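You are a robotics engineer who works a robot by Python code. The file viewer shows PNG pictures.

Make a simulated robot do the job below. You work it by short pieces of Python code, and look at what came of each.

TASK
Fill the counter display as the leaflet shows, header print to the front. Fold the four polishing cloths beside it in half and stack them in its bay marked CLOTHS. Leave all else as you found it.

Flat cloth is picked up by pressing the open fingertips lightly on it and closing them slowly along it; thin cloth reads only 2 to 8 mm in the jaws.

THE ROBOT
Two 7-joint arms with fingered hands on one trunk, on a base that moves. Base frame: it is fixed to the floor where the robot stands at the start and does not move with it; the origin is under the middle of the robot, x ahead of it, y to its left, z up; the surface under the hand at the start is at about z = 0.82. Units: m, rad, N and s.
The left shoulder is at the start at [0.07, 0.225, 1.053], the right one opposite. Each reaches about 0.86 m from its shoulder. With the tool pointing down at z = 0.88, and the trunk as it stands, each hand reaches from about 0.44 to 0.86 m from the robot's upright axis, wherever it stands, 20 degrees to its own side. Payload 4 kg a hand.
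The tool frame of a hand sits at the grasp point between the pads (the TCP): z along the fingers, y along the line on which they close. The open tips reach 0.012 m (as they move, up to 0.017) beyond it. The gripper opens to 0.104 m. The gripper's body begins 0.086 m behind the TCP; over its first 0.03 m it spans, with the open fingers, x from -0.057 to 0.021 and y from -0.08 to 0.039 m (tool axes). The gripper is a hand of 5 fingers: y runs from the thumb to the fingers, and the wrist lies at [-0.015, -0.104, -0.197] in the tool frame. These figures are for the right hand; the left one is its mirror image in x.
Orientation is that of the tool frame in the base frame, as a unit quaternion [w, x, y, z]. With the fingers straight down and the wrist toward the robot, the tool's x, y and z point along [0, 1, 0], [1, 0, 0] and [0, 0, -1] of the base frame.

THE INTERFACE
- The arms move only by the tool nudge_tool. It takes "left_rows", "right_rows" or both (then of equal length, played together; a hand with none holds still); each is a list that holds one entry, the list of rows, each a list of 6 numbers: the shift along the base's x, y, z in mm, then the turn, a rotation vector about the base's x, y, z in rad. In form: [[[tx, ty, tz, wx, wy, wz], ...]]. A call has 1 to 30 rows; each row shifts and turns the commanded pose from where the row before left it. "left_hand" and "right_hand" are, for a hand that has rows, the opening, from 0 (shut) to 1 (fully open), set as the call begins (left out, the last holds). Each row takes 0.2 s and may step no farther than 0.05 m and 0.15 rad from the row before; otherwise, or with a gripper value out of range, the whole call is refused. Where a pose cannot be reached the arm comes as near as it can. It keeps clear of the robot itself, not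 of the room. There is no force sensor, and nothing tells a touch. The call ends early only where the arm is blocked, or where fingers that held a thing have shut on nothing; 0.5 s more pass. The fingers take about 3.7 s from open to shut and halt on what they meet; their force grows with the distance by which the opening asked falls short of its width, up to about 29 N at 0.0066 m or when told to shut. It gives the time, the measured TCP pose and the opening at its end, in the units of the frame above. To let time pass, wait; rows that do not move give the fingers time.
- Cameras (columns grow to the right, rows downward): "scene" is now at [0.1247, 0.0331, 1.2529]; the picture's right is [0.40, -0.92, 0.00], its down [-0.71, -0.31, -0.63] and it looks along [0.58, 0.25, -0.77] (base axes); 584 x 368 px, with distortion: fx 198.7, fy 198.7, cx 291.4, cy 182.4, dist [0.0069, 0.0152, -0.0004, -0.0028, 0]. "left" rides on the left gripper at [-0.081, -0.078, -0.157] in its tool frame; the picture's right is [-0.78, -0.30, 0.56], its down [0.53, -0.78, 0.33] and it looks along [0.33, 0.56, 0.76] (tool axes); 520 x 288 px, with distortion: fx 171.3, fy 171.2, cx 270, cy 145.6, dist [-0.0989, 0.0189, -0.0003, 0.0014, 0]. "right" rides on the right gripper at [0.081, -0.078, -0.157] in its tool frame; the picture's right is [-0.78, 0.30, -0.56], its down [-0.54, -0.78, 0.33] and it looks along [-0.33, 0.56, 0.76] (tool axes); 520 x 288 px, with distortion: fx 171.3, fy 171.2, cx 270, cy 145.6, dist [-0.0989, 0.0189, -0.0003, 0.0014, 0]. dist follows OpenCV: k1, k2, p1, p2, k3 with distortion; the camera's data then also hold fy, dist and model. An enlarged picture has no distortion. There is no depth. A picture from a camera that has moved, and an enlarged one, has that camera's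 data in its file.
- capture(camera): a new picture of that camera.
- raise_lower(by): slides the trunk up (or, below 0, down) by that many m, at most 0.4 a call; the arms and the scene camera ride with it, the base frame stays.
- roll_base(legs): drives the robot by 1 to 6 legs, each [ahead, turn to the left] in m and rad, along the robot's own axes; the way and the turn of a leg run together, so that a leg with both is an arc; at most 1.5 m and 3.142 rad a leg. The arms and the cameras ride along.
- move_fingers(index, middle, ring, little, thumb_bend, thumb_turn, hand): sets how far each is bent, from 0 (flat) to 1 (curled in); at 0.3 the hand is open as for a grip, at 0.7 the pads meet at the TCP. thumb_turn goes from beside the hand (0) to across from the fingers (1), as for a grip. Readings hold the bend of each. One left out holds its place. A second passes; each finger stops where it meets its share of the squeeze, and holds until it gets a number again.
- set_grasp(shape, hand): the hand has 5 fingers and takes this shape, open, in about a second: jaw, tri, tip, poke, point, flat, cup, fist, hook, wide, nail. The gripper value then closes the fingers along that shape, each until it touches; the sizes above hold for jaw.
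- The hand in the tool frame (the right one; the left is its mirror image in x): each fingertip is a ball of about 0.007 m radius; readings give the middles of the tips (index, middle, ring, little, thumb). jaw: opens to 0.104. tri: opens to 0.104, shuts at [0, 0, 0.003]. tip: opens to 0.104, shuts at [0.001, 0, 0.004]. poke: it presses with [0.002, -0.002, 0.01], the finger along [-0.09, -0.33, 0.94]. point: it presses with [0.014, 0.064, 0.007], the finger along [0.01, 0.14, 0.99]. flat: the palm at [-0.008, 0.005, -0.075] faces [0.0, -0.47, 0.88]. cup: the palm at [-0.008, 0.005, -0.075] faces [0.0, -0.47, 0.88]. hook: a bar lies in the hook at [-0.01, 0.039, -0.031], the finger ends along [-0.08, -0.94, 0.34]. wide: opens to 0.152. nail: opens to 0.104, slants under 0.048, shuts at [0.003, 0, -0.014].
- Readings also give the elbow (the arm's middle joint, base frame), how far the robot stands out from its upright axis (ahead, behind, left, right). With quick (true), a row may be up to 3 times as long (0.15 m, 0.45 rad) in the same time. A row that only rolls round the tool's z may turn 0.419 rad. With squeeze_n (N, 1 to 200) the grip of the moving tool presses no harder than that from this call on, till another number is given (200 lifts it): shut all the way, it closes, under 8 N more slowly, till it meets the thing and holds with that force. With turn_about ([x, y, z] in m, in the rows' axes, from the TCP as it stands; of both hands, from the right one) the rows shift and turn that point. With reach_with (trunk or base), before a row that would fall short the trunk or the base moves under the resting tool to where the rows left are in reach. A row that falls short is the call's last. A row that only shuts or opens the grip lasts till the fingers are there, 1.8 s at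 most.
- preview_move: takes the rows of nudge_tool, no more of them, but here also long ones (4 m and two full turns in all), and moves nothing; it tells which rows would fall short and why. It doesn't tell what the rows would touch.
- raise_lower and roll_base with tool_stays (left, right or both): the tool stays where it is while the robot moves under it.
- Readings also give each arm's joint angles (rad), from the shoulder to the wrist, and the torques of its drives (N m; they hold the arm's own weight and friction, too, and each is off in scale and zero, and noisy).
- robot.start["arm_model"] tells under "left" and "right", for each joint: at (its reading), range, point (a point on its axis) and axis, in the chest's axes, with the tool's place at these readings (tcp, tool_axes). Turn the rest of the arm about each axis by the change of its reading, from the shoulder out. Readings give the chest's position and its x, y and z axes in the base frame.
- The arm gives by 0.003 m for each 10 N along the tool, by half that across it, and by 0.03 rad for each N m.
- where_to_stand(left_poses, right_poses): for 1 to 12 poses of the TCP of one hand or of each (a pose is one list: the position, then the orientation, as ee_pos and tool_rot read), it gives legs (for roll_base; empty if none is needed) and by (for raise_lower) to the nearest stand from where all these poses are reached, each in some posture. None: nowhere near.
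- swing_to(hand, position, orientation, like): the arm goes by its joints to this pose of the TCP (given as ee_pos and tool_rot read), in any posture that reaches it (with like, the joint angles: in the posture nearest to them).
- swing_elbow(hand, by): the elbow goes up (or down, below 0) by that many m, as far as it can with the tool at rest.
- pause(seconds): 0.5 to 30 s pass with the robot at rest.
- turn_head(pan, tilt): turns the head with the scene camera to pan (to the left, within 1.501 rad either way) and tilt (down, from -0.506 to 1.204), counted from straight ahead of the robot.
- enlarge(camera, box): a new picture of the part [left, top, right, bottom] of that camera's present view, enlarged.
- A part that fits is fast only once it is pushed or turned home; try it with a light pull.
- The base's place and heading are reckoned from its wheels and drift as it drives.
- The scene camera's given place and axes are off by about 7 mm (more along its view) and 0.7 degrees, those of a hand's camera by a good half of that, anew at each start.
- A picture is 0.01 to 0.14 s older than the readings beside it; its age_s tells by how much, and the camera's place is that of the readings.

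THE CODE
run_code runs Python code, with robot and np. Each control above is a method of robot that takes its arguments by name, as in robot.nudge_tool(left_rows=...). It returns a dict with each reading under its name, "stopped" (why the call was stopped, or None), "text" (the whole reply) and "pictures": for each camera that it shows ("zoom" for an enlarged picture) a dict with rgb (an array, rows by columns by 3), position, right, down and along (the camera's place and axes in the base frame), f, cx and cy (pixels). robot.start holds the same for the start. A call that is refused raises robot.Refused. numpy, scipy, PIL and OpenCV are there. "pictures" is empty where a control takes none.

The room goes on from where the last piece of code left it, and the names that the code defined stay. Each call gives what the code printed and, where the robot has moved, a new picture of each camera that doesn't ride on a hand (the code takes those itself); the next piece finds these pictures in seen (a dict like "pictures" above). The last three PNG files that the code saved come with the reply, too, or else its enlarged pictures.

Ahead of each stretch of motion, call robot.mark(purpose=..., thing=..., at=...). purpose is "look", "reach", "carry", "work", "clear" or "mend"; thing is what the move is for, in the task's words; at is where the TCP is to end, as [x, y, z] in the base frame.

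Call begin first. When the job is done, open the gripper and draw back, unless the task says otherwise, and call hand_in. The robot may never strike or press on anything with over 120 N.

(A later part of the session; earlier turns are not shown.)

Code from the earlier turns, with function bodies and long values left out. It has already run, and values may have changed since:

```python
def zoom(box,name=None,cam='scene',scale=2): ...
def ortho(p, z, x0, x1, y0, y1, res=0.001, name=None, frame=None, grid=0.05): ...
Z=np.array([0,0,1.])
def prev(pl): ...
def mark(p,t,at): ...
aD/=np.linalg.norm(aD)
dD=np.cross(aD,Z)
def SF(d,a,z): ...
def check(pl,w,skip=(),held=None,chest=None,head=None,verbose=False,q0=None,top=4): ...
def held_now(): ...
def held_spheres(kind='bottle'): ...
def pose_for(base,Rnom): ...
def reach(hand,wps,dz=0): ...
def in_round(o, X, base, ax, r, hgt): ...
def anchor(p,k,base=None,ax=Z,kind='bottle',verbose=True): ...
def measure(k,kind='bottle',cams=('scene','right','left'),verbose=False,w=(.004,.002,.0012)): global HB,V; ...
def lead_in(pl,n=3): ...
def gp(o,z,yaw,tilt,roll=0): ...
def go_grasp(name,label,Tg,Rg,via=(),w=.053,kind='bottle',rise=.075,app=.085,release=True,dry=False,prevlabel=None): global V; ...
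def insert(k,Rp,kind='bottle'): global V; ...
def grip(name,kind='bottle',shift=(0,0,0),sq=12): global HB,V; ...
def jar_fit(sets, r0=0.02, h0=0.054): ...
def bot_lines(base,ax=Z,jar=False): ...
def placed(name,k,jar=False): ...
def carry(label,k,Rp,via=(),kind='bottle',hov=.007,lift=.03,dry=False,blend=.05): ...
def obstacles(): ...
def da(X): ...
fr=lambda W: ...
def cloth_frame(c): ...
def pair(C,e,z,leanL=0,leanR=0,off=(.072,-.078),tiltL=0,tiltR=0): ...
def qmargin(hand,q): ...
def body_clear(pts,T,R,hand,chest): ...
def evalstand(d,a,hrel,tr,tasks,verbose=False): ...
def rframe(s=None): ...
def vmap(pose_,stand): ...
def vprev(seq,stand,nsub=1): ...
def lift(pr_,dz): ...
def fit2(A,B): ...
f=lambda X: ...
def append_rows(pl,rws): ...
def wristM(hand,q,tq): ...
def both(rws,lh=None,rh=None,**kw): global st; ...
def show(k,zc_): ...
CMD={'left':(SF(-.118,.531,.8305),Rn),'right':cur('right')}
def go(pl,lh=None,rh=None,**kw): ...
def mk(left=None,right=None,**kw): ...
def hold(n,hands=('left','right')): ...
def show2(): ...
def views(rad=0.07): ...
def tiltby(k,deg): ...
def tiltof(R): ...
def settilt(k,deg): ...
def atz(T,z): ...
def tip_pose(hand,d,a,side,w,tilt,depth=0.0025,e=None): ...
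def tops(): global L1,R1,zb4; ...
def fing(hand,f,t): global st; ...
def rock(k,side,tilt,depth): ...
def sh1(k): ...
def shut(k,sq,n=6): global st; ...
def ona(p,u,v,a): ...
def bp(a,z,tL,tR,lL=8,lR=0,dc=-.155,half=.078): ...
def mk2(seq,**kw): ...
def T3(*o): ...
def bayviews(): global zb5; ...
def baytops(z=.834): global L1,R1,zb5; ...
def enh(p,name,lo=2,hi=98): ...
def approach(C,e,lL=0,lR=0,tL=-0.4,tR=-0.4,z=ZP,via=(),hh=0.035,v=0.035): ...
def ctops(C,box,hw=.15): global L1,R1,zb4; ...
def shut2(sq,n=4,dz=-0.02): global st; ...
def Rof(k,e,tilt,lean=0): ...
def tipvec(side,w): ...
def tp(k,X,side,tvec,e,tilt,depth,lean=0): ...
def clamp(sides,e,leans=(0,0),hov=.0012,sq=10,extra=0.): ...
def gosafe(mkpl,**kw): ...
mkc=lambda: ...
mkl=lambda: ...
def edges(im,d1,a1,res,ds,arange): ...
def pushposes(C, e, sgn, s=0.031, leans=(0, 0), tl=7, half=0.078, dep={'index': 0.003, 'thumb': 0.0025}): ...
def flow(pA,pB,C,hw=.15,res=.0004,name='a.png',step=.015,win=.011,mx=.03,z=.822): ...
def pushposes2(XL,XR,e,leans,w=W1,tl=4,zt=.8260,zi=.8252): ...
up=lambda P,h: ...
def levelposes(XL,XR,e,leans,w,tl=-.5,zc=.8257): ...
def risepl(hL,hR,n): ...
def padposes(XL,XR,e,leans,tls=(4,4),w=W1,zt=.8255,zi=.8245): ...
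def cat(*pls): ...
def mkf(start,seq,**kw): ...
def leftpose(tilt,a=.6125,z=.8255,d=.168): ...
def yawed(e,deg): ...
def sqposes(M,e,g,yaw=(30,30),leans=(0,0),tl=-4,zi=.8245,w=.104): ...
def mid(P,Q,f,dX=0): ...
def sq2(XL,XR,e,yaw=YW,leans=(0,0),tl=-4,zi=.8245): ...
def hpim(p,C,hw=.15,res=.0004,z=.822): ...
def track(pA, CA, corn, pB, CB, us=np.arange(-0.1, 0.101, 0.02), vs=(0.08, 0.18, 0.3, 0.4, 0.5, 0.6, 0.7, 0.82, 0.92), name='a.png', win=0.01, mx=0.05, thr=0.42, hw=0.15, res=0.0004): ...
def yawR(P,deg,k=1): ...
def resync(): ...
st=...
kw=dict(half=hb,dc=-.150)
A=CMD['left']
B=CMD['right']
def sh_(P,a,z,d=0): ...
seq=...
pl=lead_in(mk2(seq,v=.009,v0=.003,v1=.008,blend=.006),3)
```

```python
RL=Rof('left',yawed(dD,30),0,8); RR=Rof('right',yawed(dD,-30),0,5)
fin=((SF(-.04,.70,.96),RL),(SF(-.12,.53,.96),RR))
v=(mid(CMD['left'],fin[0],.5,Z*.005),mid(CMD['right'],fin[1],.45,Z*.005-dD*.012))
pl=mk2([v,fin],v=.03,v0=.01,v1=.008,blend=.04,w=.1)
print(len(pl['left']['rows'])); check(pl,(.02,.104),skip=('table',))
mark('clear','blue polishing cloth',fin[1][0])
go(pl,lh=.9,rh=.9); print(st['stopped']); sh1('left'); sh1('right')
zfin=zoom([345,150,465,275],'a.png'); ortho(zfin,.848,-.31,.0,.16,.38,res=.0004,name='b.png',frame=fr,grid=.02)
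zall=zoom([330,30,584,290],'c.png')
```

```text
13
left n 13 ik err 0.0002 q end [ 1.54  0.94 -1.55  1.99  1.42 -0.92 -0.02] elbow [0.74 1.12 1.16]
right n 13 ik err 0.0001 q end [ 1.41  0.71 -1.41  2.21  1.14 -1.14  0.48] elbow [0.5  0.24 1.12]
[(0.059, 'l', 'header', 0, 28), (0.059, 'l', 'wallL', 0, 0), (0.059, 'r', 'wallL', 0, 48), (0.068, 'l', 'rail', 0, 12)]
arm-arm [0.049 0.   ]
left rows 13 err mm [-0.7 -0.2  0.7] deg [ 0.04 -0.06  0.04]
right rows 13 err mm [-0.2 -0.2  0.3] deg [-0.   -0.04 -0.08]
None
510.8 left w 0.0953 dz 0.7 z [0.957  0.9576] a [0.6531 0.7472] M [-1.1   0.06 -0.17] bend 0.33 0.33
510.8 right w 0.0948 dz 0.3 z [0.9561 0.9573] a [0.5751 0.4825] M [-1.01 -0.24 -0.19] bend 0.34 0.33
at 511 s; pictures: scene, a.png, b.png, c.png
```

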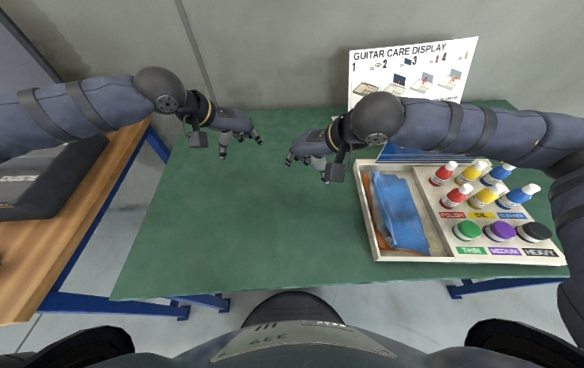

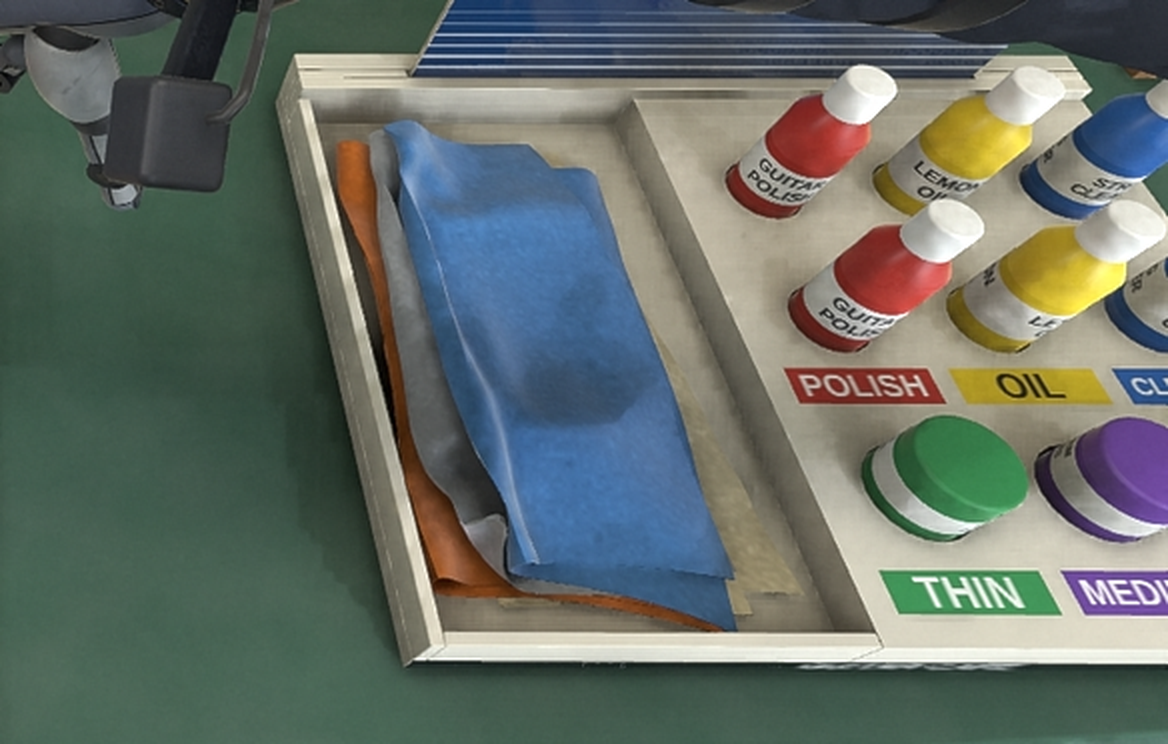

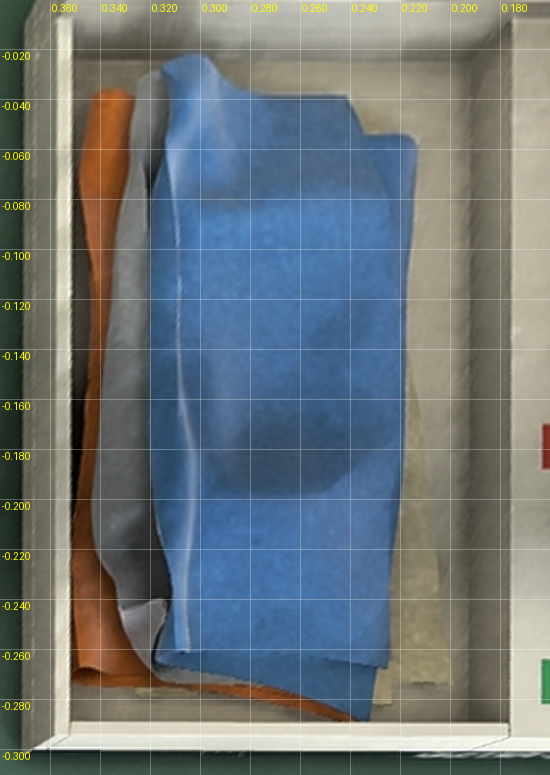

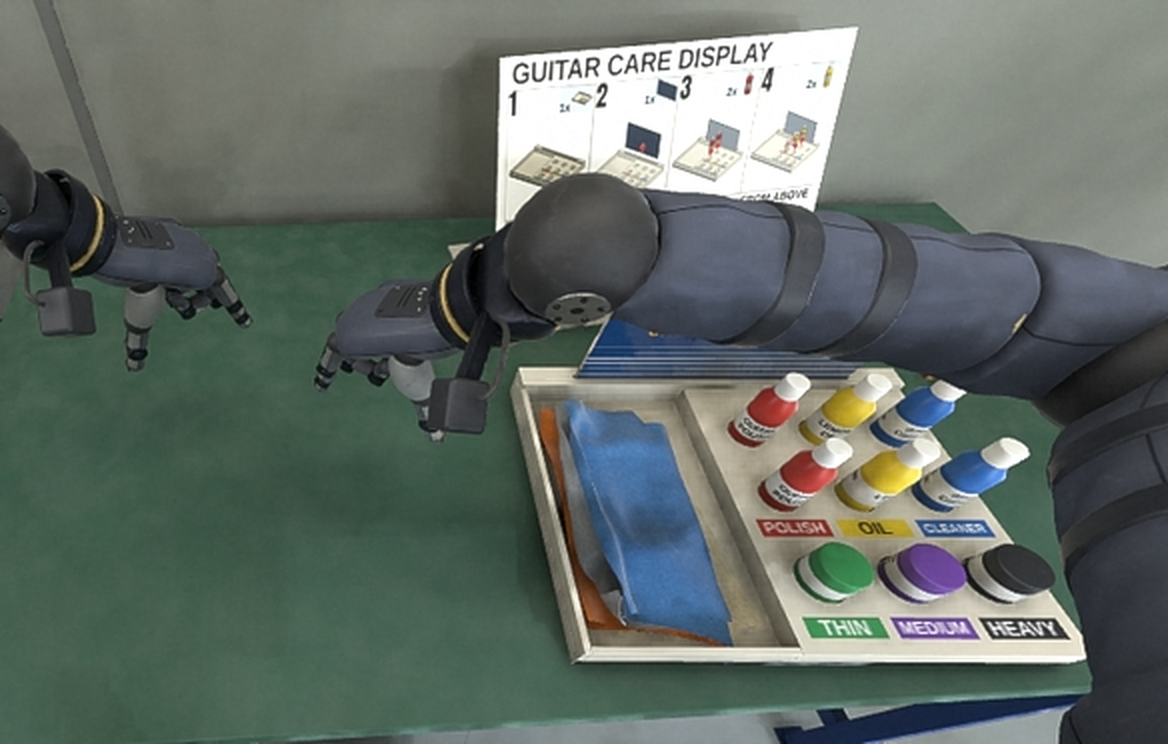

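Request:
hand_in()

```text
Handed in.
```

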